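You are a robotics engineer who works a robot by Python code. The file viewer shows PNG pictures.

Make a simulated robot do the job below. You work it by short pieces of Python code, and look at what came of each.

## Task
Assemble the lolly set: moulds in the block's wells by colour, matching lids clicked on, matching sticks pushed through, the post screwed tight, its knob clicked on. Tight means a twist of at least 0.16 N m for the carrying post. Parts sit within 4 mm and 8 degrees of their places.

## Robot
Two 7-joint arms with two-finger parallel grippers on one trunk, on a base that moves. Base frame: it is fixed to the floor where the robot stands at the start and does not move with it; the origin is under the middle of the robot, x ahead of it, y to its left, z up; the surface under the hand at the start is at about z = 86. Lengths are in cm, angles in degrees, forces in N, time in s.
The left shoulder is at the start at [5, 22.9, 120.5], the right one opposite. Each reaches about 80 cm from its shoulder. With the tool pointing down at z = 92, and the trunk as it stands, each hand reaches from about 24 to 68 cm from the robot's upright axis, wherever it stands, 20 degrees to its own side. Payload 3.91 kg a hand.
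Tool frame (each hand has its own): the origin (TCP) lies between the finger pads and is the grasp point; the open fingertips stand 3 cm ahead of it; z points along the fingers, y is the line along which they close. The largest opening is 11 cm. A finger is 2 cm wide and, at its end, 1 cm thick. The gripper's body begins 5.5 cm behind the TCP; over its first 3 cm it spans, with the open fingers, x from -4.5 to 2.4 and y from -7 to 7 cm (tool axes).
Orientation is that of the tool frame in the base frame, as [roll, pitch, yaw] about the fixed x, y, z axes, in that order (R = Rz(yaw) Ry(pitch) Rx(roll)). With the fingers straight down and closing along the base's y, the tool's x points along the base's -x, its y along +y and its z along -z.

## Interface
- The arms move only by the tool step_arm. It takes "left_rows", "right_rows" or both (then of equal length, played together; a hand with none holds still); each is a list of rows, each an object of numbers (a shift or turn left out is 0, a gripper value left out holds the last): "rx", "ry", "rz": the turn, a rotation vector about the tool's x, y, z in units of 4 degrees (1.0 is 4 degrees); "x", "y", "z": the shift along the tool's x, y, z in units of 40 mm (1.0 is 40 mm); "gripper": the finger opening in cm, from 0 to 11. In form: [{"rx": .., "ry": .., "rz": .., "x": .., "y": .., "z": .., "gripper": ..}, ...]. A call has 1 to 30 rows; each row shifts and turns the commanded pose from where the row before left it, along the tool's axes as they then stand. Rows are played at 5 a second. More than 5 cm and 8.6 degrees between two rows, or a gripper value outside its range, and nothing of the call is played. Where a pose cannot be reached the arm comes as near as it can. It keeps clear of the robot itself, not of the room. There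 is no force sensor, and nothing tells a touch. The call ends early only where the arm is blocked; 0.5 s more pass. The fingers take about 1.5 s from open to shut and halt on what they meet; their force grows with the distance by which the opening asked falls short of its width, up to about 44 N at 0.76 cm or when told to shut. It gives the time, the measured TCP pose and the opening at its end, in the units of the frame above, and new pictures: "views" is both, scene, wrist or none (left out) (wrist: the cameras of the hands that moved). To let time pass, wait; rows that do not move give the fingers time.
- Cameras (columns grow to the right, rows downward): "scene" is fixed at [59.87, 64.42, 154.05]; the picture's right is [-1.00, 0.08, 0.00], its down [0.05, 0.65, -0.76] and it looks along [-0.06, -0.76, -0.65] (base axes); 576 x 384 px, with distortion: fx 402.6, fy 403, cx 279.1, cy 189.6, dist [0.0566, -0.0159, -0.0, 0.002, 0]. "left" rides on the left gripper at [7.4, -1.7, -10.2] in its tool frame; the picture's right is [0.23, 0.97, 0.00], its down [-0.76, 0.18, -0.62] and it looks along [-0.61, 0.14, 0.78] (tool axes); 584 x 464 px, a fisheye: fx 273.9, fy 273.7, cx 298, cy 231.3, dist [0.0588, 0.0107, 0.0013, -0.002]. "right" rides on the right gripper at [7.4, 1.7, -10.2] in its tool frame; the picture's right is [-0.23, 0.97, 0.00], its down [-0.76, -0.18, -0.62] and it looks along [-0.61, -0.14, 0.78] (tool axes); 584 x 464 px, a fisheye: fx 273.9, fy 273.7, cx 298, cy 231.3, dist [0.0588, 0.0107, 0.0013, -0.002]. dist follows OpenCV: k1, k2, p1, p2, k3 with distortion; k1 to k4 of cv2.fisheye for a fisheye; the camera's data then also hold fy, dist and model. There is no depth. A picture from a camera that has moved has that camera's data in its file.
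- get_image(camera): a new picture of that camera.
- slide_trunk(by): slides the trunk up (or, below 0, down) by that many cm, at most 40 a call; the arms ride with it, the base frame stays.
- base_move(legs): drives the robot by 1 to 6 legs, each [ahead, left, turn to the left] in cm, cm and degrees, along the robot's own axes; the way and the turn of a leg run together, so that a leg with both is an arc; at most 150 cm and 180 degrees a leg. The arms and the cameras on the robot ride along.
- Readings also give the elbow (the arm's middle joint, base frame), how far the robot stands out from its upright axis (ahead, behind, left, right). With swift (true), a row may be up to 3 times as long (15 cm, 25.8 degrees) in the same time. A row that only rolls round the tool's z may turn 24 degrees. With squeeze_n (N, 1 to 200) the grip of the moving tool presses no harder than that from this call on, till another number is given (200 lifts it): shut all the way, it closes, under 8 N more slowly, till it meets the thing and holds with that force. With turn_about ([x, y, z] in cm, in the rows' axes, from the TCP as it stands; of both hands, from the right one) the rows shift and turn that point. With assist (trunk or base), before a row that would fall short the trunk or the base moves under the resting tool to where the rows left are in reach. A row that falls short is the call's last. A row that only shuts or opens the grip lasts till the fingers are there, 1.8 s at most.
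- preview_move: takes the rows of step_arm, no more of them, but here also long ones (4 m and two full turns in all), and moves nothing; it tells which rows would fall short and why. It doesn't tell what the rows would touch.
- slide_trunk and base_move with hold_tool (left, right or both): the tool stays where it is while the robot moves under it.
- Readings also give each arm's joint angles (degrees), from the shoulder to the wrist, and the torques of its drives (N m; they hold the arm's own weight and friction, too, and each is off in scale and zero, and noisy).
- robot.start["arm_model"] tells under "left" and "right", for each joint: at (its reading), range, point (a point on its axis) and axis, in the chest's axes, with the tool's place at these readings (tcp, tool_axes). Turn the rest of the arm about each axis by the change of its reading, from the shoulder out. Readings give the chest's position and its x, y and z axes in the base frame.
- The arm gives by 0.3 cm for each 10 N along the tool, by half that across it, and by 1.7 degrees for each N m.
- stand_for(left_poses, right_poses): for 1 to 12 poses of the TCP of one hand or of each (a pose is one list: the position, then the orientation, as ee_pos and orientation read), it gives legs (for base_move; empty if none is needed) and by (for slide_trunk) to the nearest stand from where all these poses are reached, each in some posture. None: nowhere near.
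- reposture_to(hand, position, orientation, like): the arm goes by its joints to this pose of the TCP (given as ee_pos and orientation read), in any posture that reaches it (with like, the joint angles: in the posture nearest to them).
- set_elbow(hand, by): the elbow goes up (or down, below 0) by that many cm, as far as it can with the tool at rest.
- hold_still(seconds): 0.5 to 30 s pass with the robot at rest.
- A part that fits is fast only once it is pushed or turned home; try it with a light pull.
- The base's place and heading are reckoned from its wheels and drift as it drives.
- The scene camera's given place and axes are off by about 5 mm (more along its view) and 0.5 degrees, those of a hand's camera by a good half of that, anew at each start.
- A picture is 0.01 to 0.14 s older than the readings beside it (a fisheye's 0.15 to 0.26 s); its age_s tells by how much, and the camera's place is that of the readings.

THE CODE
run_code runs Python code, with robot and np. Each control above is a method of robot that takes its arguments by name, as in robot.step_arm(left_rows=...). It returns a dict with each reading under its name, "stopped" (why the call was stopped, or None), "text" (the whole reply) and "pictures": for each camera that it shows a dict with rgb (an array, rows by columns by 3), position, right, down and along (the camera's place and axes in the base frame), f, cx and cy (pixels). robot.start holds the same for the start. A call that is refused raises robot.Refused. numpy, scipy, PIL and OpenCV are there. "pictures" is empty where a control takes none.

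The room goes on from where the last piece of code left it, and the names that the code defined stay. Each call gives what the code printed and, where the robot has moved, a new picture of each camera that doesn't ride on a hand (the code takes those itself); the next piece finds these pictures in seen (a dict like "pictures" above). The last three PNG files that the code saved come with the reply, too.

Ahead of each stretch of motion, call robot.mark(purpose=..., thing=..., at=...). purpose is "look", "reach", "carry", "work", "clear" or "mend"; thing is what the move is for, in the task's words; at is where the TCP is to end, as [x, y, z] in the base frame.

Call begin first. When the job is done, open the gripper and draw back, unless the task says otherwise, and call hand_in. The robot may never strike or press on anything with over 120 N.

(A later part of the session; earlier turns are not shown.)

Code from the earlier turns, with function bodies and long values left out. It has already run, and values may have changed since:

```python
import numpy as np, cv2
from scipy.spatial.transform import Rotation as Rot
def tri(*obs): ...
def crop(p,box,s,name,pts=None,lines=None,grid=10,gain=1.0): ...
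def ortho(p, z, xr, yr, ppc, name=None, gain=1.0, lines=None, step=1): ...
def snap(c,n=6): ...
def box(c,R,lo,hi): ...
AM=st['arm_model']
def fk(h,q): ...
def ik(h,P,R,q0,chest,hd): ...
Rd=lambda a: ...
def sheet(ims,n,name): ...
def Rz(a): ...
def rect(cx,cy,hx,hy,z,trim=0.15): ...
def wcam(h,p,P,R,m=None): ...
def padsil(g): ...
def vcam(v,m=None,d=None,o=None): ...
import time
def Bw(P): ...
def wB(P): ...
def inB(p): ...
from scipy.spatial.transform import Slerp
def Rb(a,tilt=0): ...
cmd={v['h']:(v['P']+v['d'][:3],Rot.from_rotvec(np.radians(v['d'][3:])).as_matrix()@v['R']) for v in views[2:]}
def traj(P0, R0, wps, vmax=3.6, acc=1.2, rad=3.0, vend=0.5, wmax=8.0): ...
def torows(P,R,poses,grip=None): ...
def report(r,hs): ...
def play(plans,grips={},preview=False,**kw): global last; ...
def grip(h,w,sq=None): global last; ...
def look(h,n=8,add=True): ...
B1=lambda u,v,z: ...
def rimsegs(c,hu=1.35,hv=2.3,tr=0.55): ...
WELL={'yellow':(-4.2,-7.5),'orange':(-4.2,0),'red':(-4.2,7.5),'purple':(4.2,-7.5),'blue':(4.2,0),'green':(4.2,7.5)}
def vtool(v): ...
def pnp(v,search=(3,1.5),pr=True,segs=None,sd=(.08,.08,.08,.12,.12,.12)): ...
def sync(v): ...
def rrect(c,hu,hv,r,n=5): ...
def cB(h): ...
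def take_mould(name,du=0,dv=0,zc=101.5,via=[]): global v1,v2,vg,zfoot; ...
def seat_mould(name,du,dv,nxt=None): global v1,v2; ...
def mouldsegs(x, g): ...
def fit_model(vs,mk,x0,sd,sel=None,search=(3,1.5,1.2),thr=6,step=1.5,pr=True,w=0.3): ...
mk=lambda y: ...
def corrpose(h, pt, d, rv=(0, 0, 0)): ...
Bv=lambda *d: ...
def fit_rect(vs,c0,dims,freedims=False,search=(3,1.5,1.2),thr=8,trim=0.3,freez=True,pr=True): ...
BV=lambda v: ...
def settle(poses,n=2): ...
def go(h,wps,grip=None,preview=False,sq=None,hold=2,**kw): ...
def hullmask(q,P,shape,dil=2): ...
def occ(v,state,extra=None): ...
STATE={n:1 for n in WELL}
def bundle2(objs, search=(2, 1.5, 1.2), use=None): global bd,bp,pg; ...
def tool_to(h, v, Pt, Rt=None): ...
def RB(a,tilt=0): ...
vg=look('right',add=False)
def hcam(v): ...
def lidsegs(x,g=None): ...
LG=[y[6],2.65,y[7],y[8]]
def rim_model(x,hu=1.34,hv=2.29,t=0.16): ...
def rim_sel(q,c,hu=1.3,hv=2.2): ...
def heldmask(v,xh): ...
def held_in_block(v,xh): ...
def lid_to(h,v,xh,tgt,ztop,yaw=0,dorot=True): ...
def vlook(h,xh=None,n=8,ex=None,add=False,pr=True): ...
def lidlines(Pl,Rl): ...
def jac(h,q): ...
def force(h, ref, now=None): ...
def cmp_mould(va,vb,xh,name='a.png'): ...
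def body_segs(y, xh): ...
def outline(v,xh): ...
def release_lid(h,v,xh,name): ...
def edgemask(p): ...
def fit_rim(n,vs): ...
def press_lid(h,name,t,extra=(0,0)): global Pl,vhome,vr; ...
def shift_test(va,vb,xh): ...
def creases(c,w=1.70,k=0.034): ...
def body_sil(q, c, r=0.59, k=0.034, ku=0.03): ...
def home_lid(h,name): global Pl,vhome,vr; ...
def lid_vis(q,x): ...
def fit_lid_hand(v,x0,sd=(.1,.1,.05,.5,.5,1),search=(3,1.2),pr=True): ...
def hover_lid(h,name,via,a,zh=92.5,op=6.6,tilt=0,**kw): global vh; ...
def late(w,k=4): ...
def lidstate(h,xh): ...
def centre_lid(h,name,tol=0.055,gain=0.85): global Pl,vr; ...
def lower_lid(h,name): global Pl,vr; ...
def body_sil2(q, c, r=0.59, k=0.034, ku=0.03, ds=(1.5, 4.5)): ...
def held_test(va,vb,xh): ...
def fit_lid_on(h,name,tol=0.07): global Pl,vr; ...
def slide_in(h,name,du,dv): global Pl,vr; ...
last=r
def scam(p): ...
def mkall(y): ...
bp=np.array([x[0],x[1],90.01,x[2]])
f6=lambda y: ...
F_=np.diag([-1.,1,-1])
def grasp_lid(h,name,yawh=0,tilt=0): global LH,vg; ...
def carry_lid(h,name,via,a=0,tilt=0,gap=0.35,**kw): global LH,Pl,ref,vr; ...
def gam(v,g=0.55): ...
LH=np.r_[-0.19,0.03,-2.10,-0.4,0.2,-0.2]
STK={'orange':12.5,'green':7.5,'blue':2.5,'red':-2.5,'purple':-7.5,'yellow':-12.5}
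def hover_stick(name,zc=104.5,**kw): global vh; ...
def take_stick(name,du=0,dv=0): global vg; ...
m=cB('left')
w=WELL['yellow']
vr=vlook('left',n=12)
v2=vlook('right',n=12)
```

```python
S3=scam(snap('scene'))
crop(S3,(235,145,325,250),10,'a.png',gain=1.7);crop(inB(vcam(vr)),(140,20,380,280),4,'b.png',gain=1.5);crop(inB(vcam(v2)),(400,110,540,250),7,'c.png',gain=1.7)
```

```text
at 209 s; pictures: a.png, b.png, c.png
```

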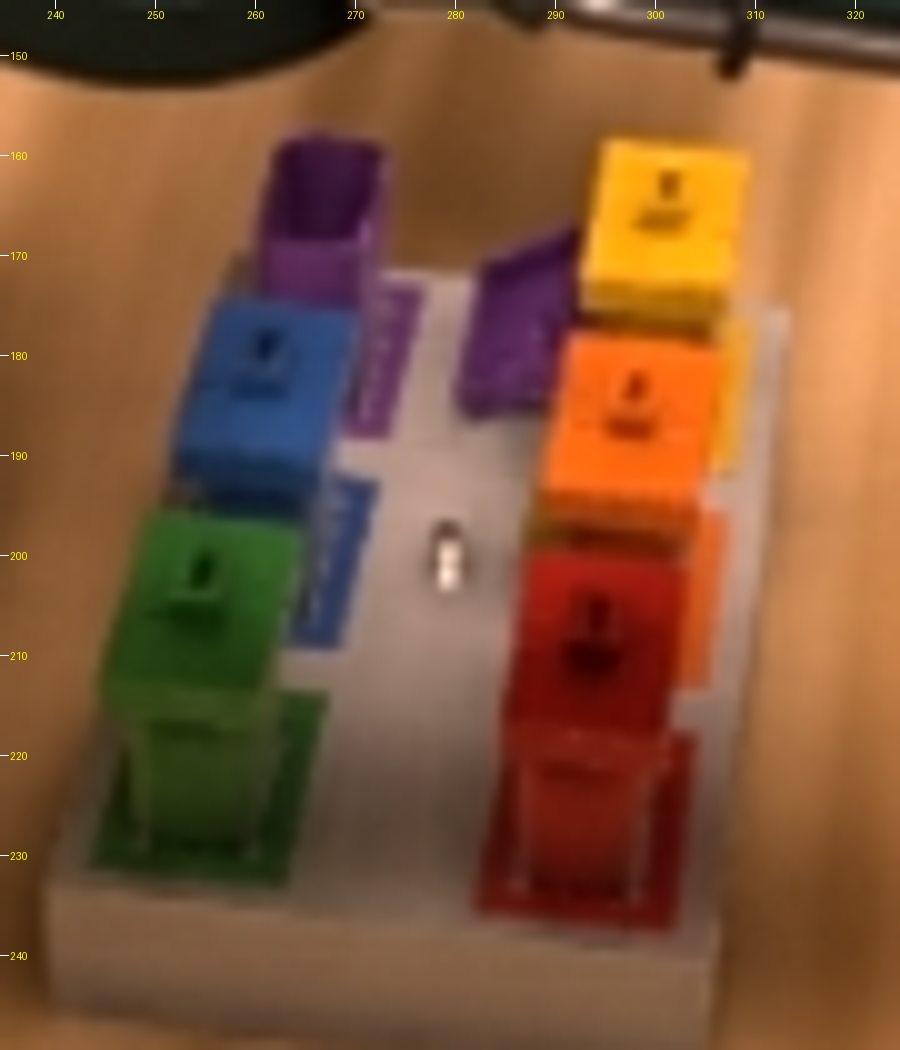

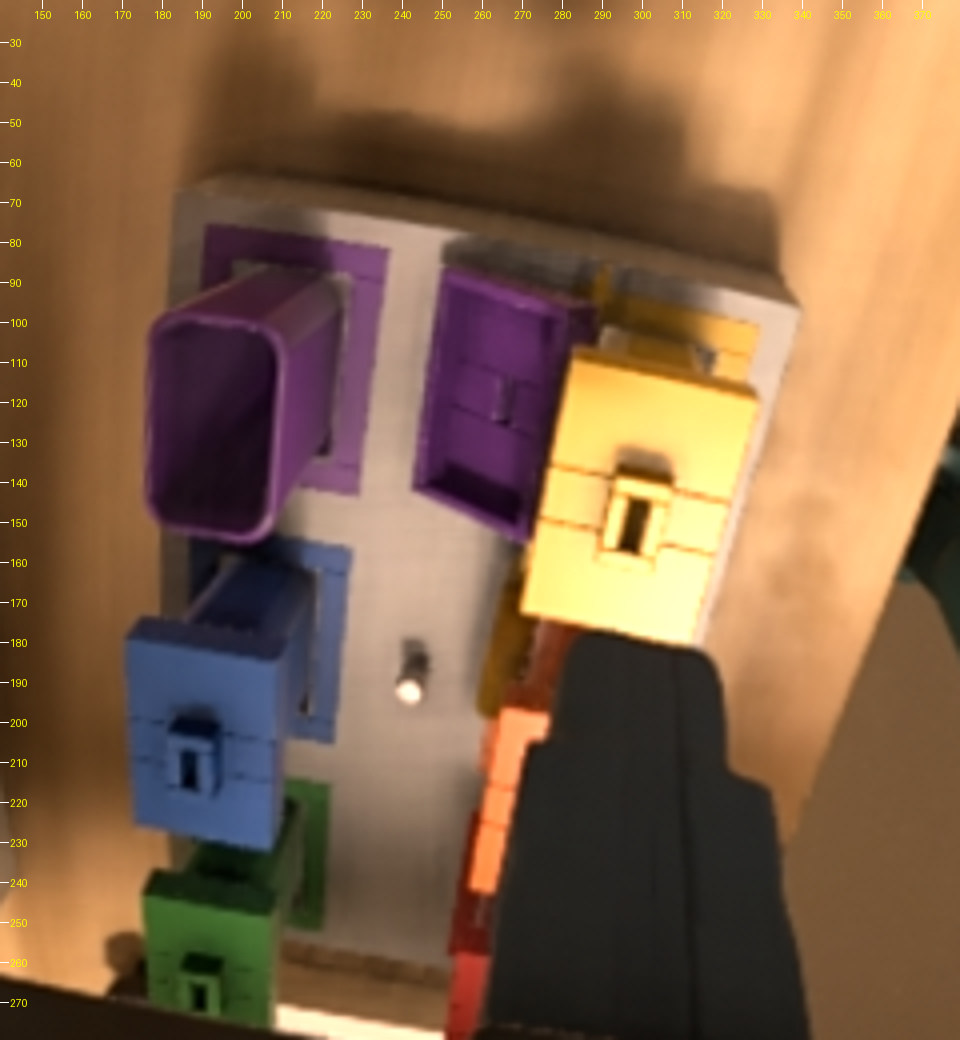

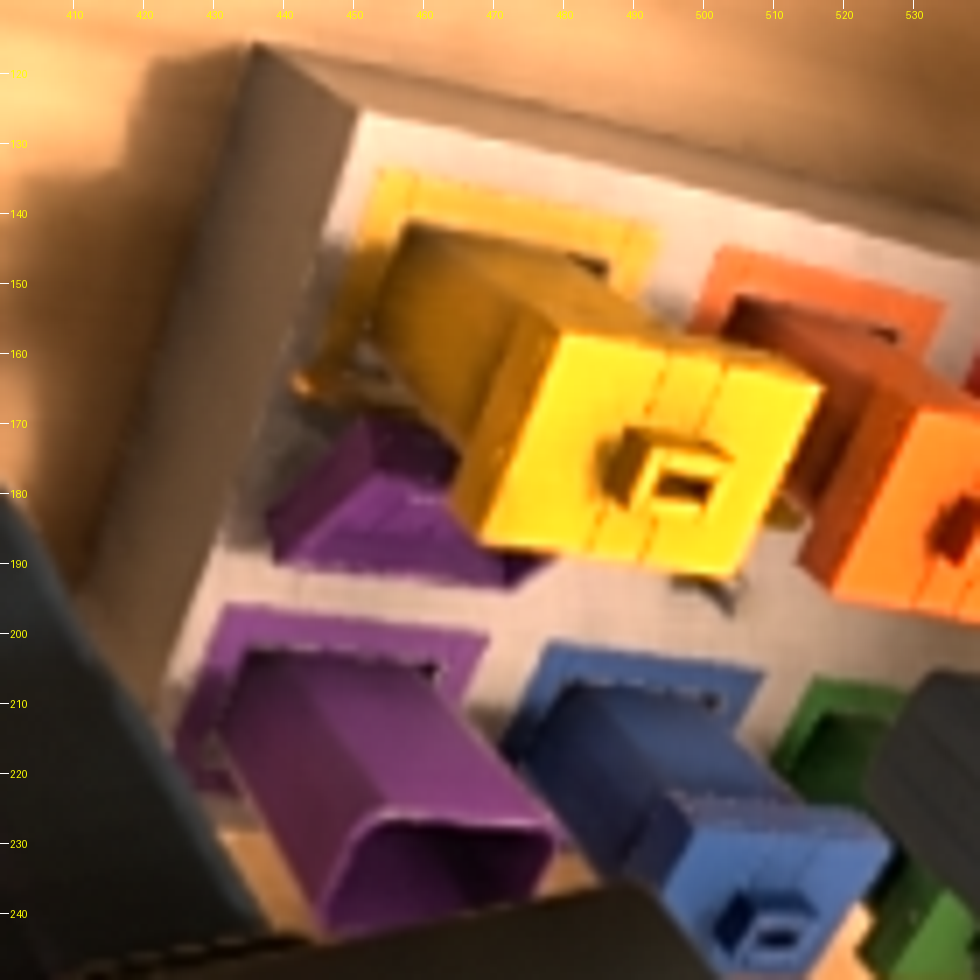

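```python
QL=inB(vcam(vr));QR=inB(vcam(v2))
for n,ob in[('low -v',[(QL,(250.3,85.8)),(QR,(438.5,189.5)),(S3,(282,170.5))]),('low +v',[(QL,(242.8,142)),(QR,(472,193.5)),(S3,(280.5,184.5))]),('high -v',[(QL,(280,96.5)),(QR,(453.5,177.5)),(S3,(292,167))]),
            ('tip',[(QL,(290,86)),(QR,(441.5,164))]),('handle end',[(QL,(261,197)),(QR,(513,184))])]:
    X,r_=tri(*ob);print(n,X.round(2),r_)
def lidbox(x):
    hu,hv,th,bh=LG;Rm=Rot.from_rotvec(np.radians(x[3:6])).as_matrix()
    S=rect(0,0,hu,hv,0,.25)+rect(0,0,hu,hv,-th,.25)+[[(su*hu,sv*hv,-.1),(su*hu,sv*hv,-th+.1)] for su in(-1,1) for sv in(-1,1)]+rect(0,0,.55,.9,bh,.1)
    return np.array(S,float)@Rm.T+x[:3]
crop(QL,(235,75,315,215),7,'a.png',gain=2.2);crop(QR,(425,145,525,210),10,'b.png',gain=2.2)
ortho(QL,90.5,(-5,3),(-12,3),70,'c.png',gain=2.2)
```

```text
low -v [  0.72 -10.53  90.95] [array([-0.1, -0.1]), array([-0.2,  0.8]), array([0.4, 0.2])]
low +v [ 0.57 -5.25 90.84] [array([ 0.7, -0.4]), array([ 0.4, -0.3]), array([-0.5, -0.1])]
high -v [ -1.89 -10.34  92.55] [array([-1.5,  0.7]), array([-0.8,  0.5]), array([0.7, 0. ])]
tip [ -2.59 -11.12  90.54] [array([-0.1, -0.2]), array([ 0.1, -0.1])]
handle end [-2.010e+00 -5.000e-02  9.163e+01] [array([-0. , -0.1]), array([ 0., -0.])]
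at 209 s; pictures: a.png, b.png, c.png
```

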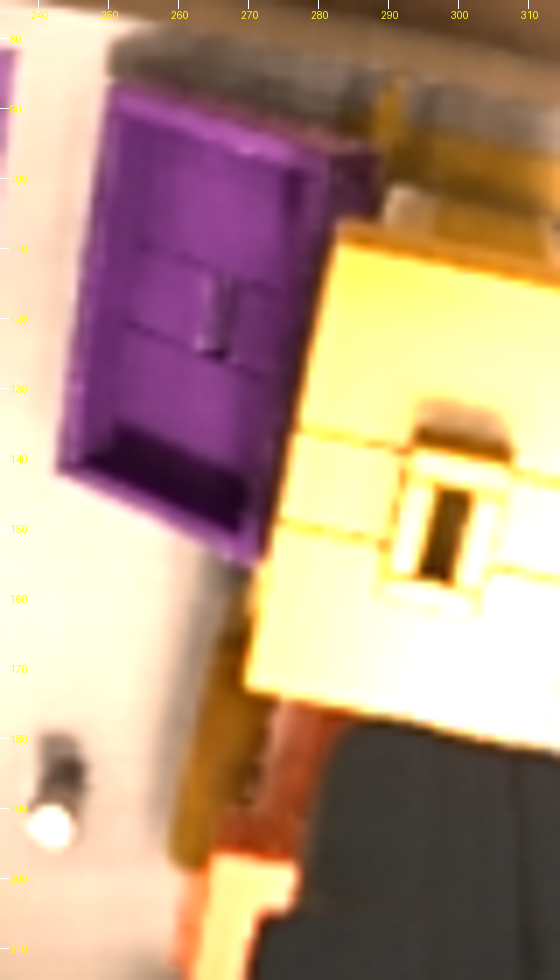

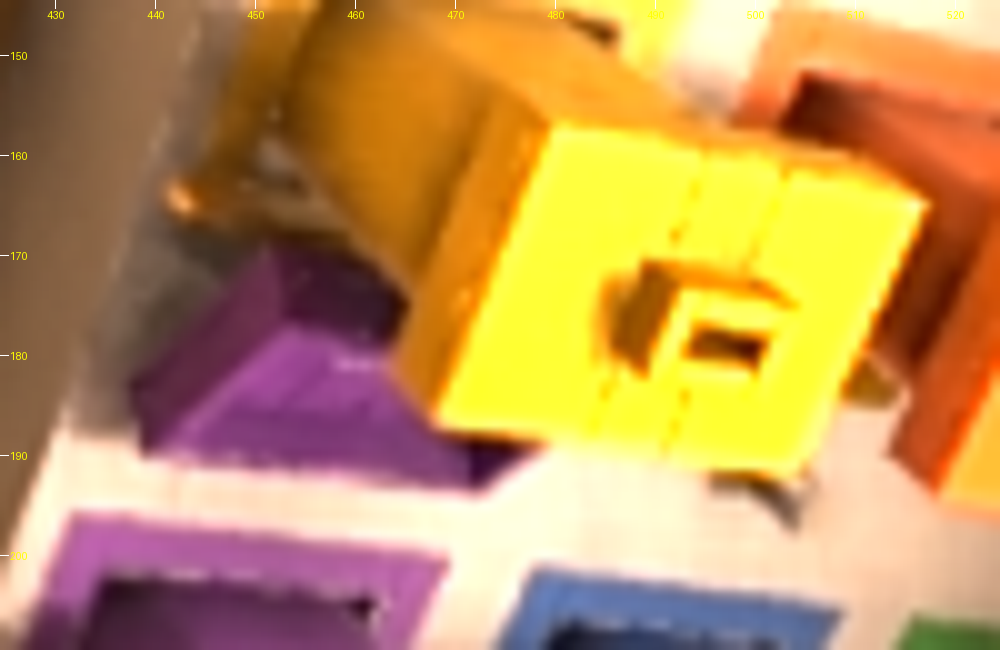

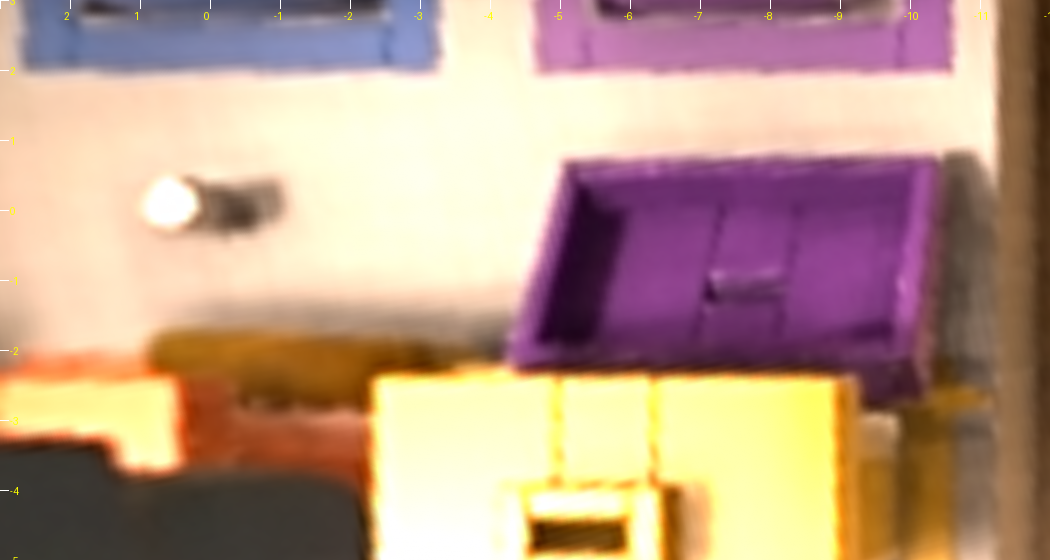

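```python
R0l=Rot.from_euler('y',180+34,degrees=True).as_matrix();print(R0l[:,2])
mkl=lambda y:lidbox(np.r_[y[:3],np.degrees(Rot.from_matrix(Rot.from_rotvec(np.radians(y[3:6])).as_matrix()@R0l).as_rotvec())])
yl=np.r_[rrect((-4.2,-7.5,94.3),1.8,2.7,.01),rrect((-4.2,-7.5,95.4),1.8,2.7,.01),rrect((-4.2,-7.5,90),1.3,2.2,.01)]
ms=[hullmask(q,yl,q['rgb'].shape,1) for q in(QL,QR)]
y0=np.array([-1.38,-7.87,91.0,0,0,1.0])
ylid=fit_model([(QL,ms[0]),(QR,ms[1])],mkl,y0,[.3,.3,.3,3,5,3],sel=[[4,5,6,7],[4,5,6,7,2]],search=(2.5,1.5,1.2),thr=3,step=1)
Rlid=Rot.from_rotvec(np.radians(ylid[3:6])).as_matrix()@R0l;print(Rlid.round(3))
sheet([crop(QL,(235,75,300,165),8,None,gain=2.2,lines=mkl(ylid)),crop(QR,(425,155,495,205),8,None,gain=2.2,lines=mkl(ylid))],2,'a.png')
CH=np.array(last['chest position']);HD=np.degrees(np.arctan2(last['chest axes'][1][0]*-1,last['chest axes'][0][0]));print(CH,HD,last['chest axes'])
```

```text
[-0.5591929   0.         -0.82903757]
fit [-1.31 -7.85 90.91 -1.95 -2.27  0.59] [112, 75] [np.float64(0.13), np.float64(0.22)]
[[-0.851 -0.01  -0.526]
 [ 0.01   0.999 -0.034]
 [ 0.526 -0.034 -0.85 ]]
[ 13.06   0.76 120.51] -33.10842060136844 [[0.8376, -0.5462, 0.0001], [0.5462, 0.8376, 0.0], [0.0, 0.0001, 1.0]]
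at 209 s; pictures: a.png
```

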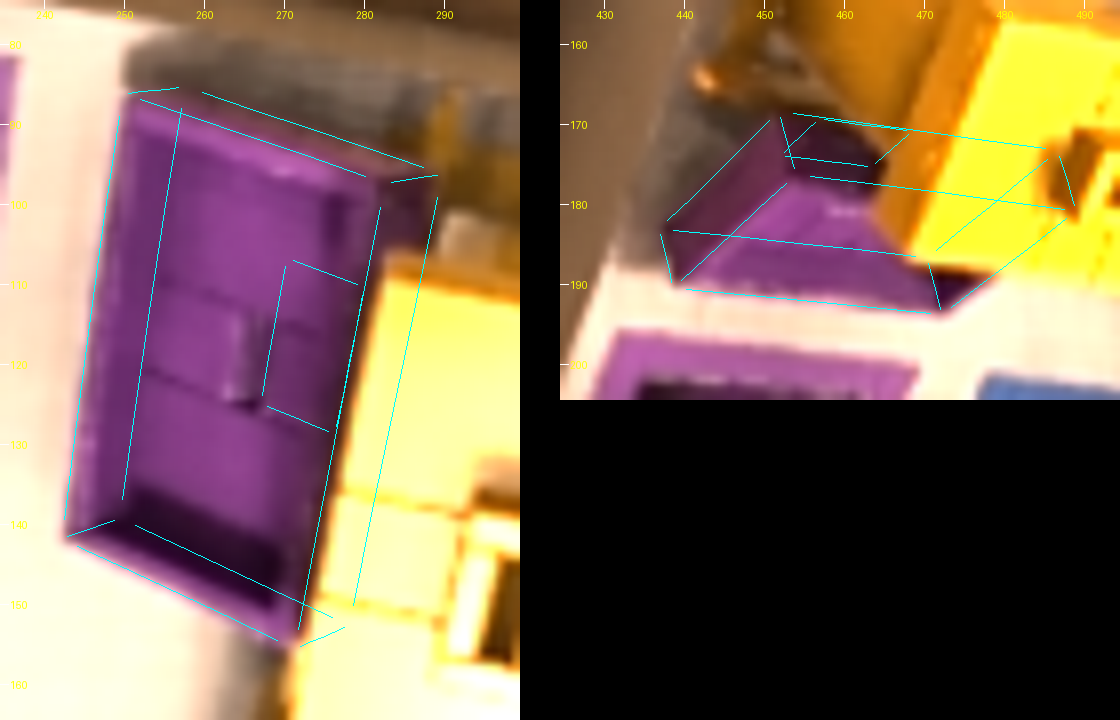

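```python
Plid=ylid[:3].copy();AL=0.6
RLg=RB(AL);PLg=np.array([-0.6,-7.85,93.4])
T_R=RLg.T@Rlid;T_P=RLg.T@(Plid-PLg)     # lid in the left tool frame
def fk_fast(h,q): return fk(h,q)
def ikB(h,P,R,q0): return ik(h,B1(*P),Rz(bp[3])@R,np.array(q0,float),CH,HD)
def recv(Pl_,Rl_,sg):
    z=-Rl_[:,2];y=sg*Rl_[:,0];return Pl_+2.2*Rl_[:,2],np.c_[np.cross(y,z),y,z]
qL0=np.array([90,35,-98,118,-92,80,-80.]);qR0=np.array(last['right_joint angles'])
def margin(h,q): rg=np.array(AM[h]['range']);return np.minimum(q-rg[:,0],rg[:,1]-q).min()
import itertools
out=[];t0=time.time()
for pos in[(-4,-14,110)]:
  for az,el,roll in itertools.product((-130,-110,-90),(0,17,35),(0,45,-45,90,-90)):
    n=Rz(az)@np.array([np.cos(np.radians(el)),0,np.sin(np.radians(el))]);y=np.cross([0,0,1],n);y/=np.linalg.norm(y)
    y=Rot.from_rotvec(n*np.radians(roll)).as_matrix()@y
    for sy in(1,-1):
        Rl_=np.c_[np.cross(sy*y,n),sy*y,n];RL_=Rl_@T_R.T;PL_=np.array(pos)-RL_@T_P
        if np.degrees(Rot.from_matrix(RLg.T@RL_).magnitude())>135: continue
        qL,eL=ikB('left',PL_,RL_,qL0)
        if eL>0.05: continue
        for sg in(1,-1):
            PR_,RR_=recv(np.array(pos,float),Rl_,sg)
            if np.degrees(Rot.from_matrix(RB(-35).T@RR_).magnitude())>135: continue
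            qR,eR=ikB('right',PR_,RR_,qR0)
            if eR>0.05: continue
            out.append((np.abs(qL-qL0).max()+np.abs(qR-np.r_[qR0[:6],-90]).max(),pos,az,el,roll,sy,sg,qL.round(0),qR.round(0),margin('left',qL).round(0),margin('right',qR).round(0),RL_[:,2].round(2),RL_[:,0].round(2),RR_[:,0].round(2)))
print(time.time()-t0,len(out))
for o in sorted(out,key=lambda o:o[0])[:14]: print(round(o[0]),o[2:7],o[7].astype(int).tolist(),o[8].astype(int).tolist(),o[9],o[10],'zL',o[11],'xL',o[12],'xR',o[13])
```

```text
17.48924446105957 68
99 (-110, 0, 0, -1, 1) [84, 56, -83, 119, -56, 45, -42] [37, 38, -47, 116, -60, 38, -148] 25.0 24.0 zL [-0.32 -0.79 -0.53] xL [-0.18 -0.49  0.85] xR [-0.94  0.34  0.  ]
106 (-130, 35, 0, -1, 1) [53, 44, -62, 97, -23, 66, -88] [61, 36, -56, 130, -112, 63, -75] 47.0 14.0 zL [-0.67 -0.74  0.06] xL [0.04 0.04 1.  ] xR [-0.77  0.64  0.  ]
106 (-130, 17, 45, -1, 1) [46, 55, -53, 118, -46, 39, -108] [48, 43, -54, 133, -120, 40, -126] 26.0 11.0 zL [-0.33 -0.93 -0.13] xL [-0.67  0.14  0.73] xR [-0.67  0.3  -0.68]
108 (-110, 35, 0, -1, 1) [41, 53, -54, 114, -29, 41, -85] [72, 40, -66, 118, -81, 55, -109] 30.0 26.0 zL [-0.37 -0.93  0.06] xL [0.02 0.05 1.  ] xR [-0.94  0.34  0.  ]
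110 (-130, 35, 45, -1, 1) [22, 40, -32, 114, -45, 48, -112] [68, 39, -63, 130, -110, 57, -118] 30.0 14.0 zL [-0.33 -0.93  0.16] xL [-0.52  0.32  0.79] xR [-0.8   0.14 -0.58]
112 (-90, 35, 0, -1, 1) [28, 56, -47, 130, -51, 14, -70] [72, 33, -64, 104, -63, 69, -136] 14.0 36.0 zL [-0.03 -1.    0.06] xL [0.   0.06 1.  ] xR [-1. -0.  0.]
112 (-110, 17, 0, -1, 1) [66, 59, -73, 118, -40, 38, -65] [58, 44, -61, 119, -71, 39, -127] 26.0 25.0 zL [-0.36 -0.9  -0.25] xL [-0.09 -0.24  0.97] xR [-0.94  0.34  0.  ]
113 (-90, 0, -45, -1, 1) [83, 58, -89, 118, -35, 39, -17] [53, 35, -59, 99, -35, 58, -122] 26.0 45.0 zL [-0.4  -0.85 -0.35] xL [ 0.6  -0.53  0.6 ] xR [-0.71 -0.    0.71]
113 (-90, 17, -45, -1, 1) [64, 59, -76, 116, -21, 37, -44] [66, 37, -66, 102, -46, 58, -109] 28.0 42.0 zL [-0.4  -0.91 -0.08] xL [ 0.6  -0.33  0.73] xR [-0.71  0.21  0.68]
114 (-130, 17, 0, -1, 1) [68, 48, -71, 101, -33, 64, -76] [37, 35, -42, 133, -119, 50, -89] 43.0 11.0 zL [-0.65 -0.72 -0.25] xL [-0.16 -0.2   0.97] xR [-0.77  0.64 -0.  ]
117 (-90, 35, -45, -1, 1) [43, 52, -61, 111, -11, 44, -67] [78, 35, -71, 104, -58, 64, -94] 33.0 40.0 zL [-0.4 -0.9  0.2] xL [ 0.6  -0.09  0.79] xR [-0.71  0.41  0.58]
119 (-130, 0, 45, -1, 1) [70, 58, -71, 121, -59, 40, -93] [31, 41, -48, 131, -115, 21, -145] 23.0 13.0 zL [-0.28 -0.87 -0.4 ] xL [-0.8  -0.02  0.6 ] xR [-0.54  0.45 -0.71]
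119 (-130, 0, 0, -1, 1) [81, 47, -77, 104, -44, 66, -63] [20, 32, -36, 131, -111, 33, -111] 40.0 13.0 zL [-0.57 -0.63 -0.53] xL [-0.34 -0.4   0.85] xR [-0.77  0.64  0.  ]
128 (-90, 17, 0, -1, 1) [78, 65, -90, 134, -86, 11, -15] [58, 34, -56, 102, -54, 64, -149] 10.0 23.0 zL [-0.03 -0.97 -0.25] xL [ 0.   -0.25  0.97] xR [-1. -0.  0.]
at 209 s; pictures: none, as the robot has not moved
```

```python
STATE['purple']=1
robot.mark(purpose='mend',thing='purple lid',at=B1(*PLg).round(1).tolist())
go('left',[(B1(-0.5,-7.8,102),Rb(AL)),(B1(-0.5,-7.8,97.2),None)],grip=6.3,rad=2,vend=0.3)
vh=vlook('left',ex=[mkl(ylid).reshape(-1,3)]);P,R=vtool(vh)
Q=inB(vcam(vh));fl=box(np.array([P[0],P[1],93.4]),R,(-.95,3.2,0),(.95,4.2,3))+box(np.array([P[0],P[1],93.4]),R,(-.95,-4.2,0),(.95,-3.2,3))
crop(Q,(180,60,420,260),5,'a.png',gain=1.8,lines=list(mkl(ylid)[4:8])+fl)
```

```text
t=212.3 left B [-0.63 -7.76 96.94] err [-0.13  0.04 -0.26] [ 0.3 -0.2 -0.1] w 6.29 q [90, 34, -98, 112, -94, 83, -81] tq [12.6, 0.32, 6.02, 0.39, 0.04, 0.01, 0.02] chest z 120.44 
pnp n 147 mad 0.1 d [ 0.02 -0.15 -0.06  0.03 -0.01 -0.07] tool [-0.57 -7.9  96.93] vs cmd [-0.07 -0.1  -0.27] [ 0.27 -0.25 -0.2 ]
at 212 s; pictures: scene, a.png
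```

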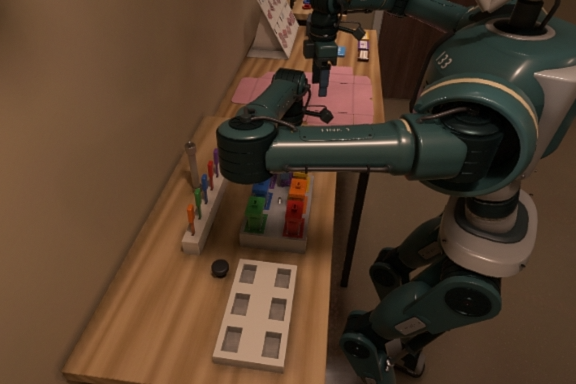

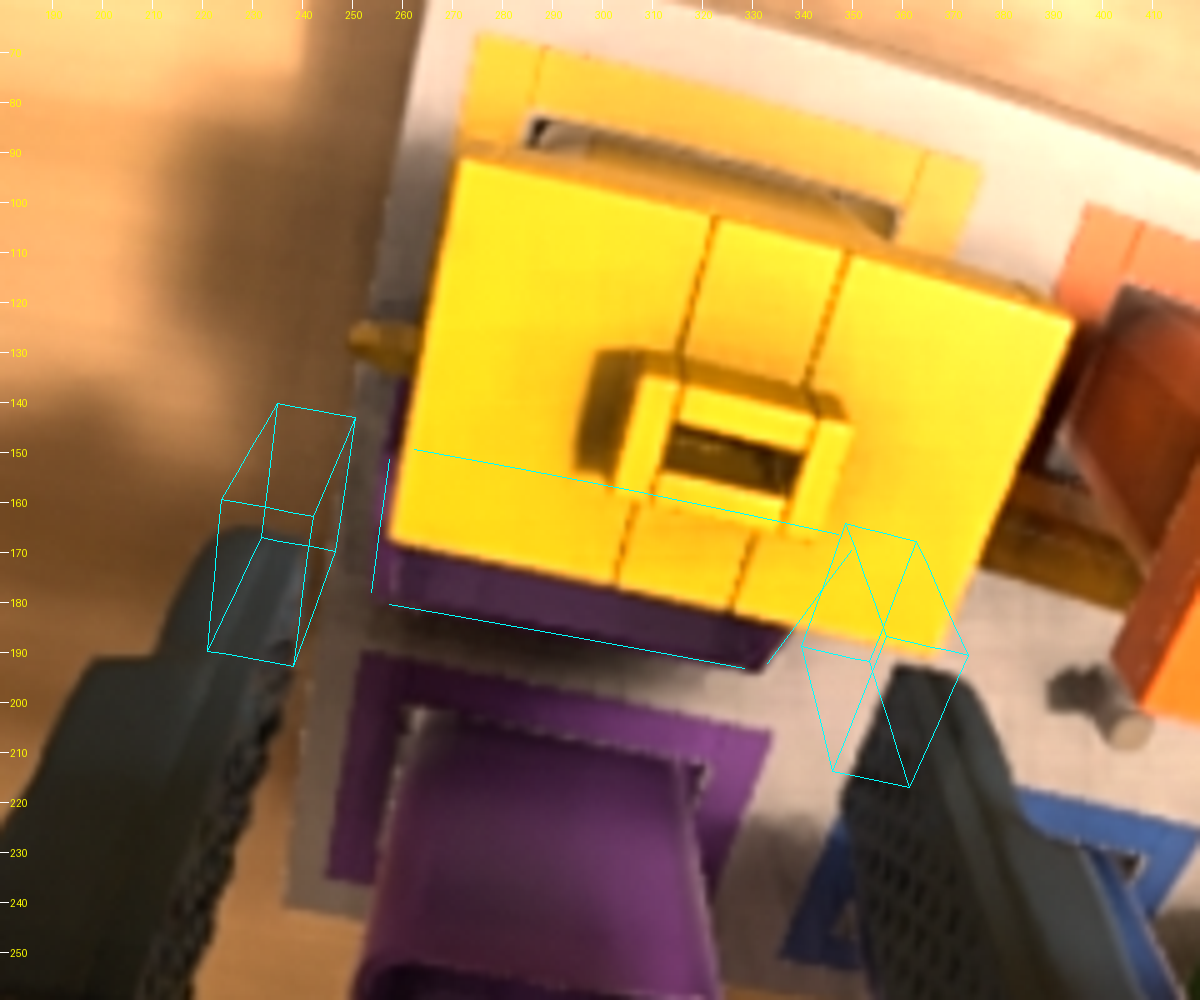

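```python
P0,R0_=cmd['left']
go('left',[(P0+Bv(0.04,0.06,-3.45),None)],vmax=1.2,acc=0.6,vend=0.25,hold=0)
grip('left',0,sq=25)
vg=vlook('left',ex=[mkl(ylid).reshape(-1,3)]);P,R=vtool(vg)
assert 5.0<last['left_width']<5.5
T_R=R.T@Rlid;T_P=R.T@(Plid-P);T_P[1]=0;print(T_P)
P0,R0_=cmd['left']
go('left',[(P0+Bv(0.9,0,1.2),None),(P0+Bv(0.9,0,8),None)],vmax=1.8,acc=0.5,rad=0.8)
v1=vlook('left');v2=vlook('right')
P,R=vtool(v1);xl=np.r_[P+R@T_P,np.degrees(Rot.from_matrix(R@T_R).as_rotvec())]
crop(inB(vcam(v1)),(200,60,440,260),5,'a.png',gain=1.8,lines=lidbox(xl)[:12]);crop(inB(vcam(v2)),(420,130,584,260),7,'b.png',gain=1.8,lines=lidbox(xl)[:12])
S3=scam(snap('scene'));crop(S3,(235,145,325,250),9,'c.png',gain=1.7)
```

```text
t=213.6 left B [-0.43 -7.55 93.47] err [ 0.03  0.19 -0.28] [ 0.3 -0.2 -0.1] w 6.29 q [87, 34, -102, 111, -97, 79, -81] tq [12.25, 0.42, 6.0, 0.33, 0.02, -0.02, -0.05] chest z 120.37 
t=214.7 left B [-0.43 -7.56 93.47] err [ 0.03  0.18 -0.28] [ 0.3 -0.2 -0.1] w 5.21 q [87, 34, -102, 111, -97, 79, -81] tq [12.44, -0.01, 5.74, 0.43, 0.06, 0.04, -0.04] chest z 120.37 
pnp n 172 mad 0.12 d [-0.04 -0.16 -0.03  0.01  0.01 -0.02] tool [-0.44 -7.68 93.54] vs cmd [ 0.02  0.06 -0.21] [ 0.22 -0.26 -0.2 ]
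[0.8899     0.         2.62739217]
t=216.8 left B [  0.31  -7.63 101.48] err [-0.13  0.11 -0.27] [ 0.3 -0.2 -0.1] w 5.21 q [95, 35, -95, 112, -88, 86, -83] tq [12.79, -0.69, 6.09, -0.77, -0.01, 0.0, -0.02] chest z 120.37 
pnp n 151 mad 0.1 d [-0.04 -0.11 -0.16 -0.06  0.   -0.05] tool [  0.3   -7.74 101.4 ] vs cmd [-0.14  0.   -0.35] [ 0.24 -0.2  -0.22]
pnp n 86 mad 0.11 d [ 0.04 -0.01 -0.05  0.02  0.01 -0.07] tool [ -6.09 -28.36 108.15] vs cmd [-0.05 -0.13  0.14] [ 0.22  0.05 -0.01]
at 217 s; pictures: scene, a.png, b.png, c.png
```

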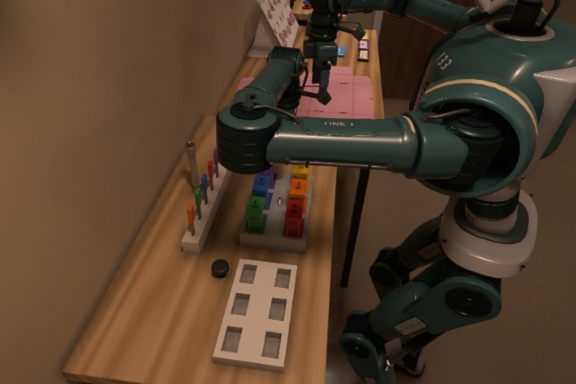

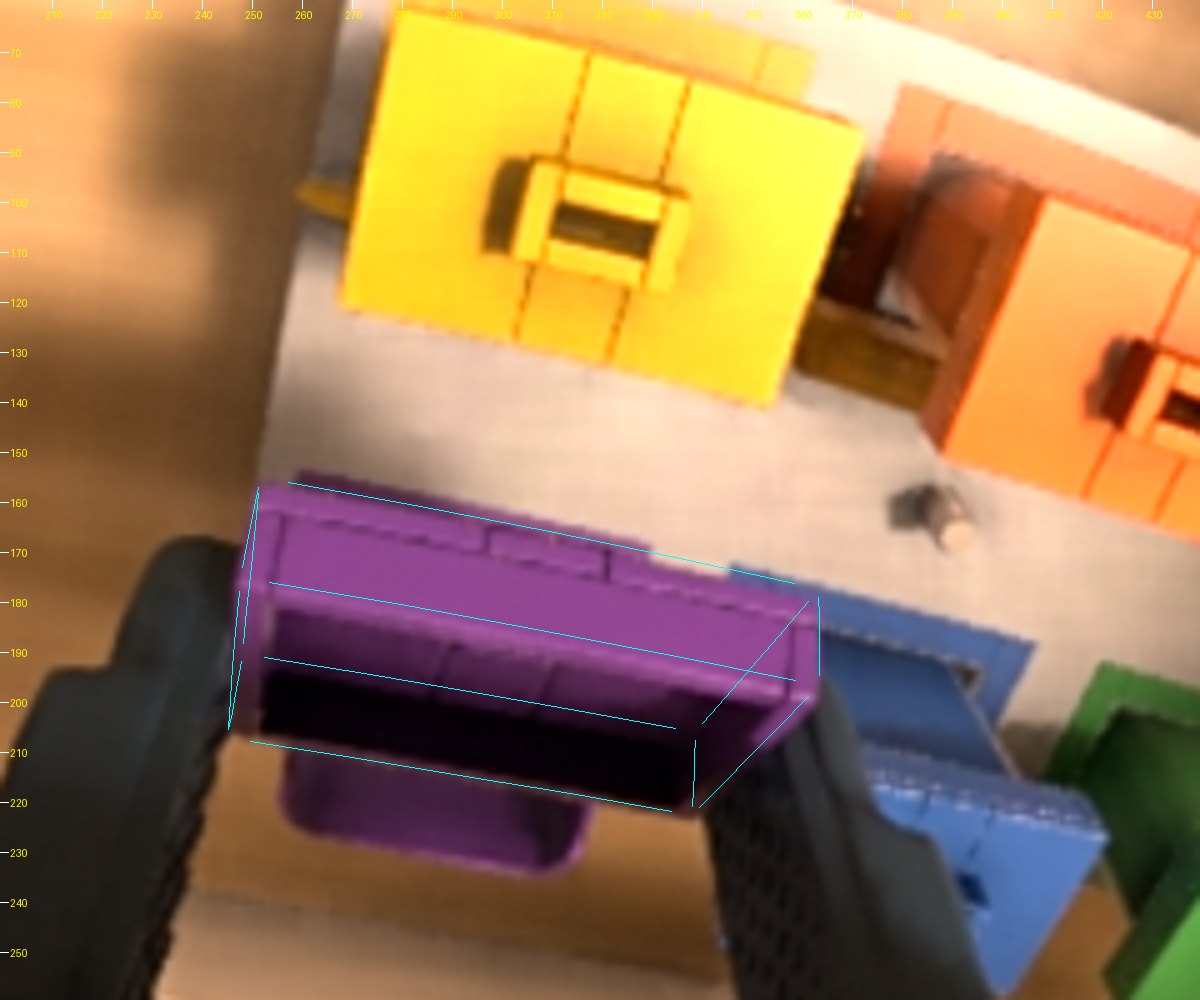

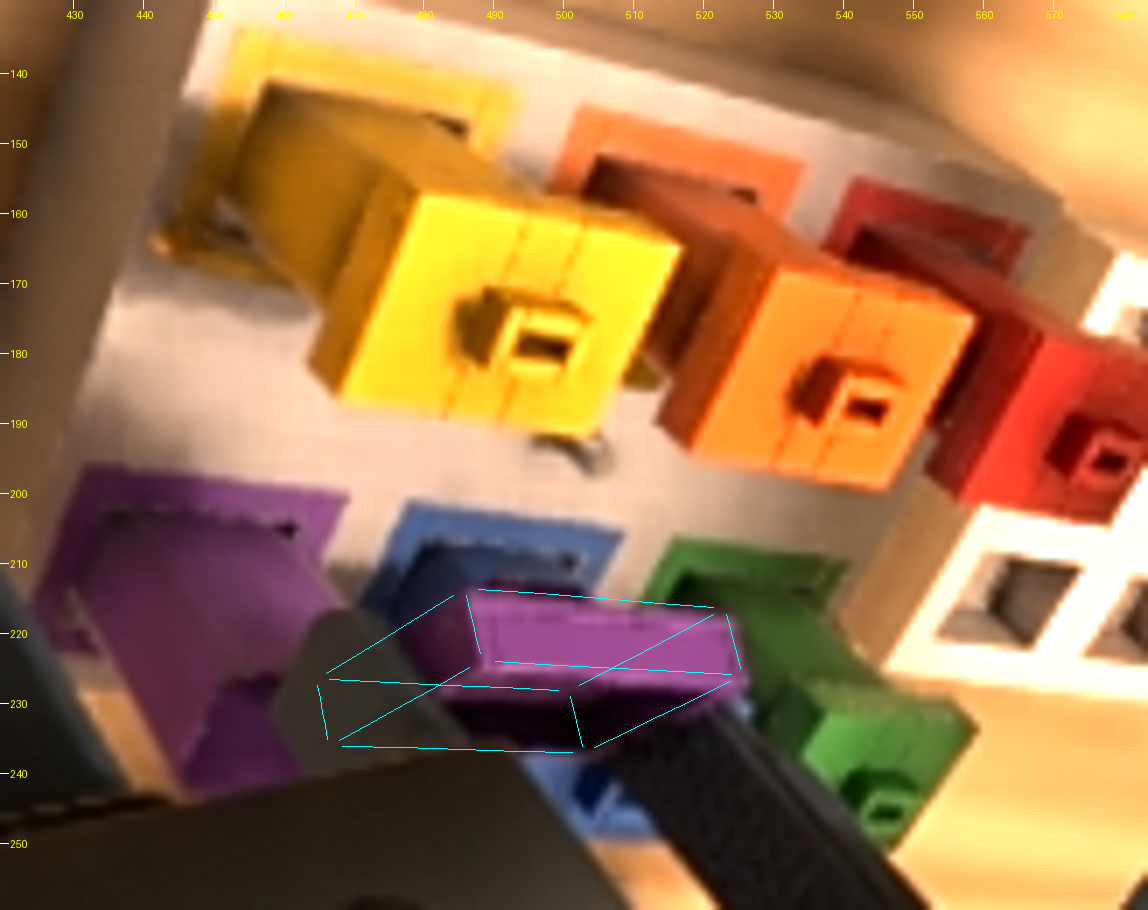

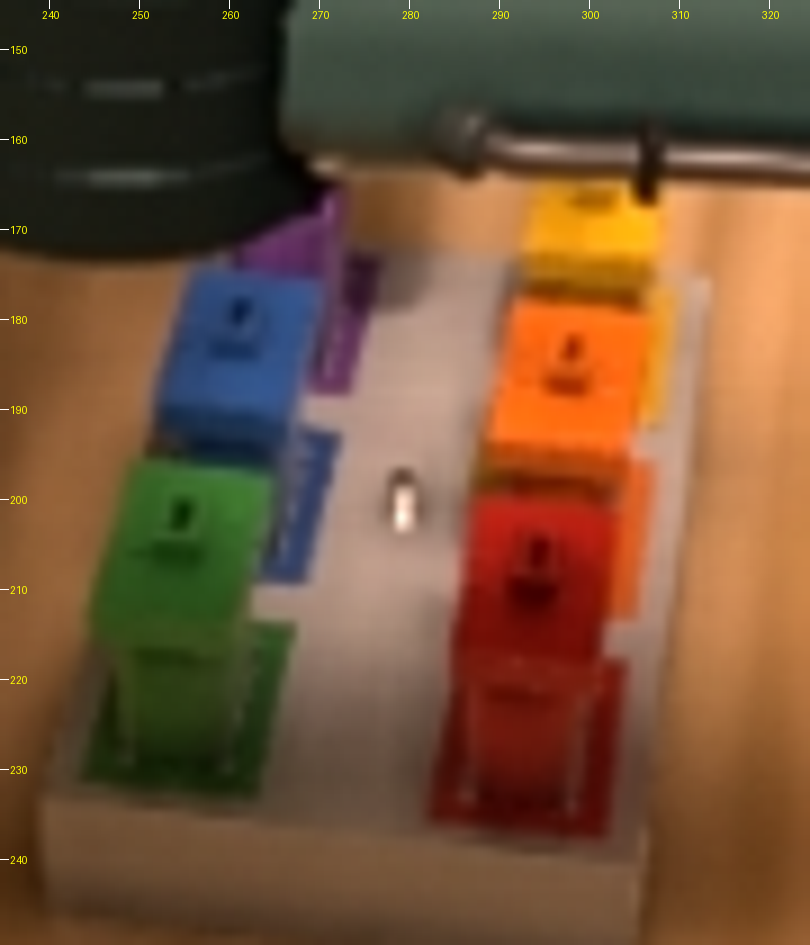

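```python
from scipy.spatial.distance import cdist
def boxpts(lo,hi,st=0.8):
    g=[np.linspace(a,b,max(2,int(np.ceil((b-a)/st))+1)) for a,b in zip(lo,hi)];P=np.array(np.meshgrid(*g)).reshape(3,-1).T
    return P[np.any(np.isclose(P,lo)|np.isclose(P,hi),axis=1)]
def gpts(h,w):
    sg=-1 if h=='left' else 1
    P=[boxpts((-2.4,-5.6,-11.5),(2.4,5.6,-5.6)),boxpts((-4.5,-2.5,-12),(-2.4,2.5,-6.8)),boxpts((-4,-4,-23),(4,4,-11.5),1.2),boxpts((6.8,1.7*sg-2.8,-13),(10,1.7*sg+2.8,-9.6))]
    for s_ in(-1,1):
        a,b=sorted((s_*w/2,s_*(w/2+1.0)));P.append(boxpts((-1,a,0),(1,b,3),.5))
        a,b=sorted((s_*w/2,s_*(w/2+1.6)));P.append(boxpts((-1.1,a,-5.6),(1.1,b,0.2),.6))
    return np.concatenate(P)
def check(plans,ws,extra={}):
    n=max(len(p) for p in plans.values());mz={h:1e9 for h in ws};md=1e9
    for i in range(n):
        pts={}
        for h in ws:
            P,R=plans[h][min(i,len(plans[h])-1)] if h in plans else cmd[h]
            G=gpts(h,ws[h]);G=np.r_[G,extra[h]] if h in extra else G
            pts[h]=G@R.T+P;mz[h]=min(mz[h],pts[h][:,2].min())
        if len(pts)==2: md=min(md,cdist(pts['left'],pts['right']).min())
    print('rows',n,'lowest',{h:round(float(z),1) for h,z in mz.items()},'hands apart',round(float(md),2))
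def Wp(P,R): return B1(*P),Rz(bp[3])@R
yy=fit_model([(inB(vcam(v1)),None),(inB(vcam(v2)),None)],lambda y:lidbox(np.r_[y[:3],np.degrees((Rot.from_rotvec(np.radians(y[3:6]))*Rot.from_matrix(R@T_R)).as_rotvec())]),np.r_[xl[:3],0,0,0],[.2,.1,.2,1,3,1],sel=[[1,4,5,6,7,10,11],[1,5,10,11]],search=(2.5,1.5),thr=4)
Rl_=Rot.from_rotvec(np.radians(yy[3:6])).as_matrix()@R@T_R;T_R=R.T@Rl_;T_P=R.T@(yy[:3]-P);print(T_P.round(2),T_R.round(3))
az,el=-110,22;pos=np.array([-4,-14,108.])
n=Rz(az)@np.array([np.cos(np.radians(el)),0,np.sin(np.radians(el))]);y=-np.cross([0,0,1],n);y/=np.linalg.norm(y)
RlH=np.c_[np.cross(y,n),y,n];RL_=RlH@T_R.T;PL_=pos-RL_@T_P;PR_,RR_=recv(pos,RlH,1)
print(PL_.round(1),RL_.round(2),PR_.round(1),RR_.round(2),sep='\n')
m=cB('left');Rmid=Slerp([0,1],Rot.from_matrix([RB(AL),RL_]))(0.35).as_matrix()
pl={'left':settle(traj(*cmd['left'],[Wp((m[0]-1,m[1]-0.5,106.5),Rmid),Wp(PL_,RL_)],vmax=2.5,wmax=7)),'right':settle(traj(*cmd['right'],[Wp(PR_-RR_[:,2]*4.5,RR_)],vmax=2.0,wmax=5.5))}
check(pl,{'left':5.2,'right':5.2});play(dict(pl),{'right':5.2},preview=True)
check({'left':[Wp(PL_,RL_)],'right':[Wp(PR_,RR_)]},{'left':6.5,'right':5.2})
```

```text
fit [-0.62 -7.68 98.79  2.73  2.22  0.26] [245, 60] [np.float64(0.26), np.float64(0.54)]
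[0.93 0.06 2.61] [[ 0.827  0.007  0.562]
 [-0.012  1.     0.004]
 [-0.562 -0.01   0.827]]
[ -3.  -11.4 107.6]
[[-0.08 -0.94 -0.32]
 [-0.2   0.33 -0.92]
 [ 0.98 -0.01 -0.21]]
[ -4.7 -15.9 108.8]
[[-0.94  0.13  0.32]
 [ 0.34  0.35  0.87]
 [ 0.    0.93 -0.37]]
rows 19 lowest {'left': 99.0, 'right': 104.6} hands apart 4.39
19 every row is in reach
rows 1 lowest {'left': 104.7, 'right': 104.4} hands apart 2.3
at 217 s; pictures: scene
```

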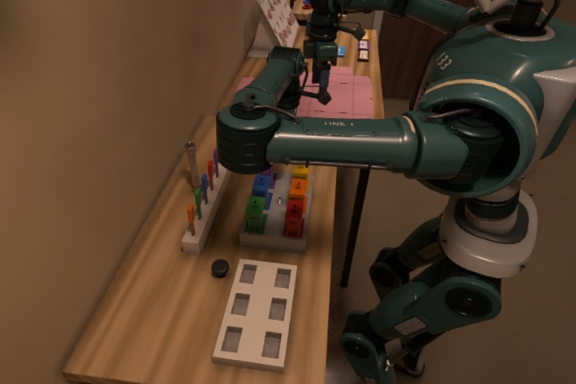

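```python
robot.mark(purpose='mend',thing='purple lid (turn it over from hand to hand)',at=B1(*PR_).round(1).tolist())
play(pl,{'right':5.2})
print(wB(last['left_elbow']).round(0),wB(last['right_elbow']).round(0))
v1=look('left',add=False);v2=look('right',add=False)
P,R=vtool(v1);P2,R2=vtool(v2);Rh=R2@F_
xh=np.r_[Rh.T@(P+R@T_P-P2),np.degrees(Rot.from_matrix(Rh.T@R@T_R).as_rotvec())];print(xh.round(2))
crop(hcam(v2),(200,60,400,260),5,'a.png',gain=1.8,lines=lidsegs(xh)[lid_vis(hcam(v2),xh)])
```

```text
t=221.0 left B [ -3.07 -11.4  107.31] err [-0.04  0.03 -0.34] [0.2 0.1 0. ] w 5.21 q [61, 59, -73, 119, -38, 34, -73] tq [10.34, 1.83, 5.97, 1.65, 0.5, -0.26, -0.03] chest z 120.56 
t=221.0 right B [ -6.17 -19.77 110.65] err [-0.05  0.07  0.14] [ 0.2  0.  -0.1] w 5.21 q [60, 51, -61, 120, -65, 44, -130] tq [9.5, 1.76, 7.16, 0.79, 0.25, -0.85, 0.01] chest z 120.56 
[[ -5.  35. 112.]] [[-35. -55. 111.]]
[-9.000e-02 -4.200e-01 -6.920e+00  7.000e-02  2.100e-01  8.999e+01]
at 221 s; pictures: scene, a.png
```

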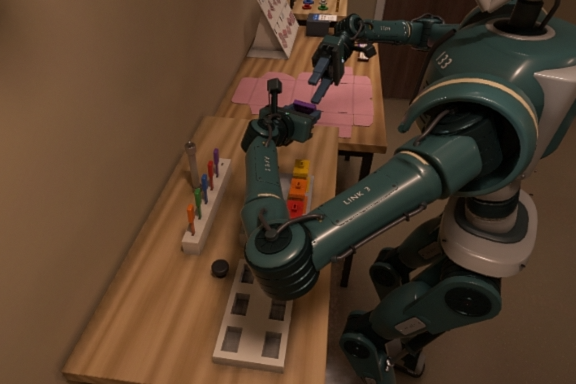

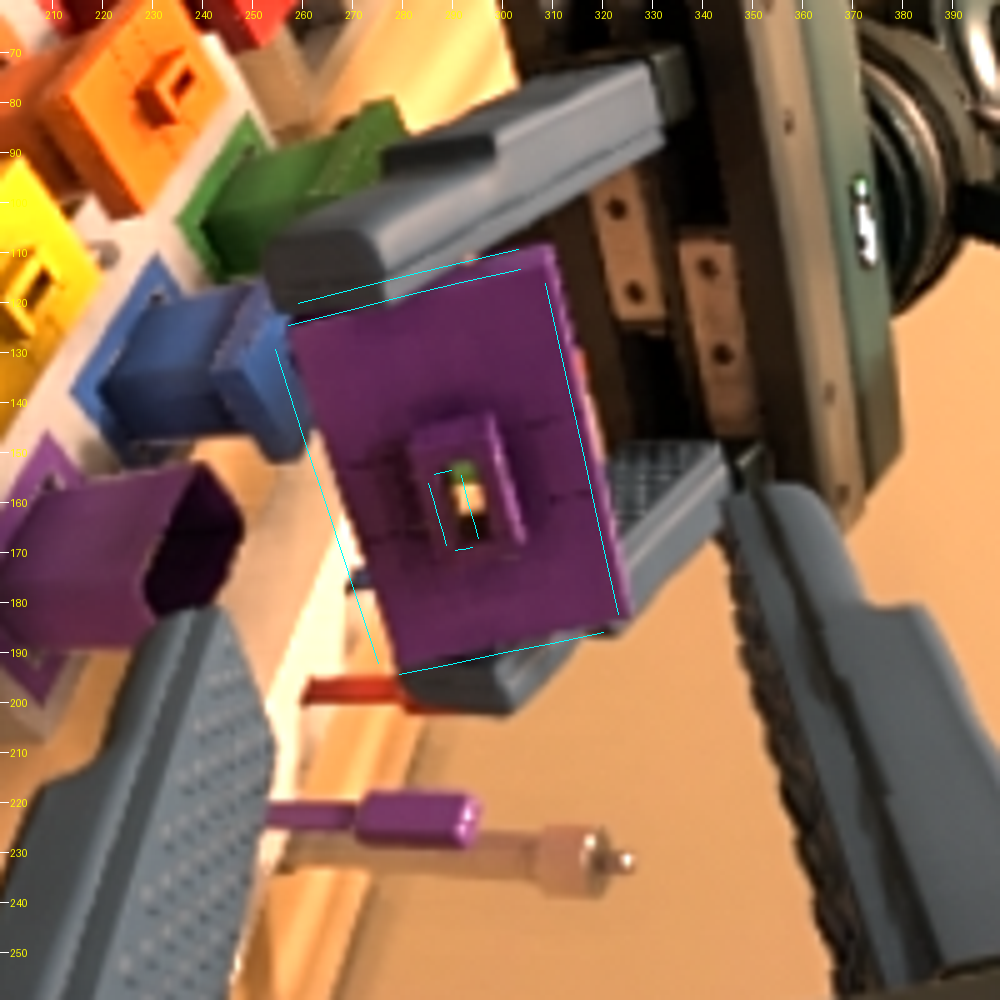

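```python
q=hcam(v2);x0=xh+[0,0.22,0,0,0,0]
xf=fit_model([(q,None)],lidsegs,x0,[.2,.2,.15,1.5,1.5,1.5],sel=[[0,1,2,3,8,9,10,11]],thr=3,search=(3,2,1.2),step=1)
P0,R0_=cmd['right'];Pt=P0+R0_@F_@(xf[:3]-[0,0,-2.2])
go('right',[(Pt,None)],vmax=1.2,acc=0.6,vend=0.25)
v2=look('right',add=False);xf2=fit_model([(hcam(v2),None)],lidsegs,np.r_[0,0,-2.2,xf[3:]],[.2,.2,.15,1.5,1.5,1.5],sel=[[0,1,2,3,8,9,10,11]],thr=3,search=(4,2,1.2),step=1)
crop(hcam(v2),(200,90,400,270),5,'a.png',gain=1.8,lines=lidsegs(xf2)[[0,1,2,3,8,9,10,11]])
```

```text
fit [-8.000e-02 -1.700e-01 -6.810e+00 -9.500e-01 -2.500e-01  9.061e+01] [257] [np.float64(0.25)]
t=222.7 right B [ -4.87 -15.84 108.73] err [-0.11  0.02  0.11] [ 0.4  0.1 -0. ] w 5.21 q [61, 44, -66, 119, -74, 40, -124] tq [9.06, 2.47, 7.28, 0.98, 0.23, -0.84, -0.06] chest z 120.56 
fit [ 2.800e-01 -4.000e-02 -2.610e+00  1.340e+00 -2.100e-01  9.047e+01] [320] [np.float64(0.16)]
at 223 s; pictures: scene, a.png
```

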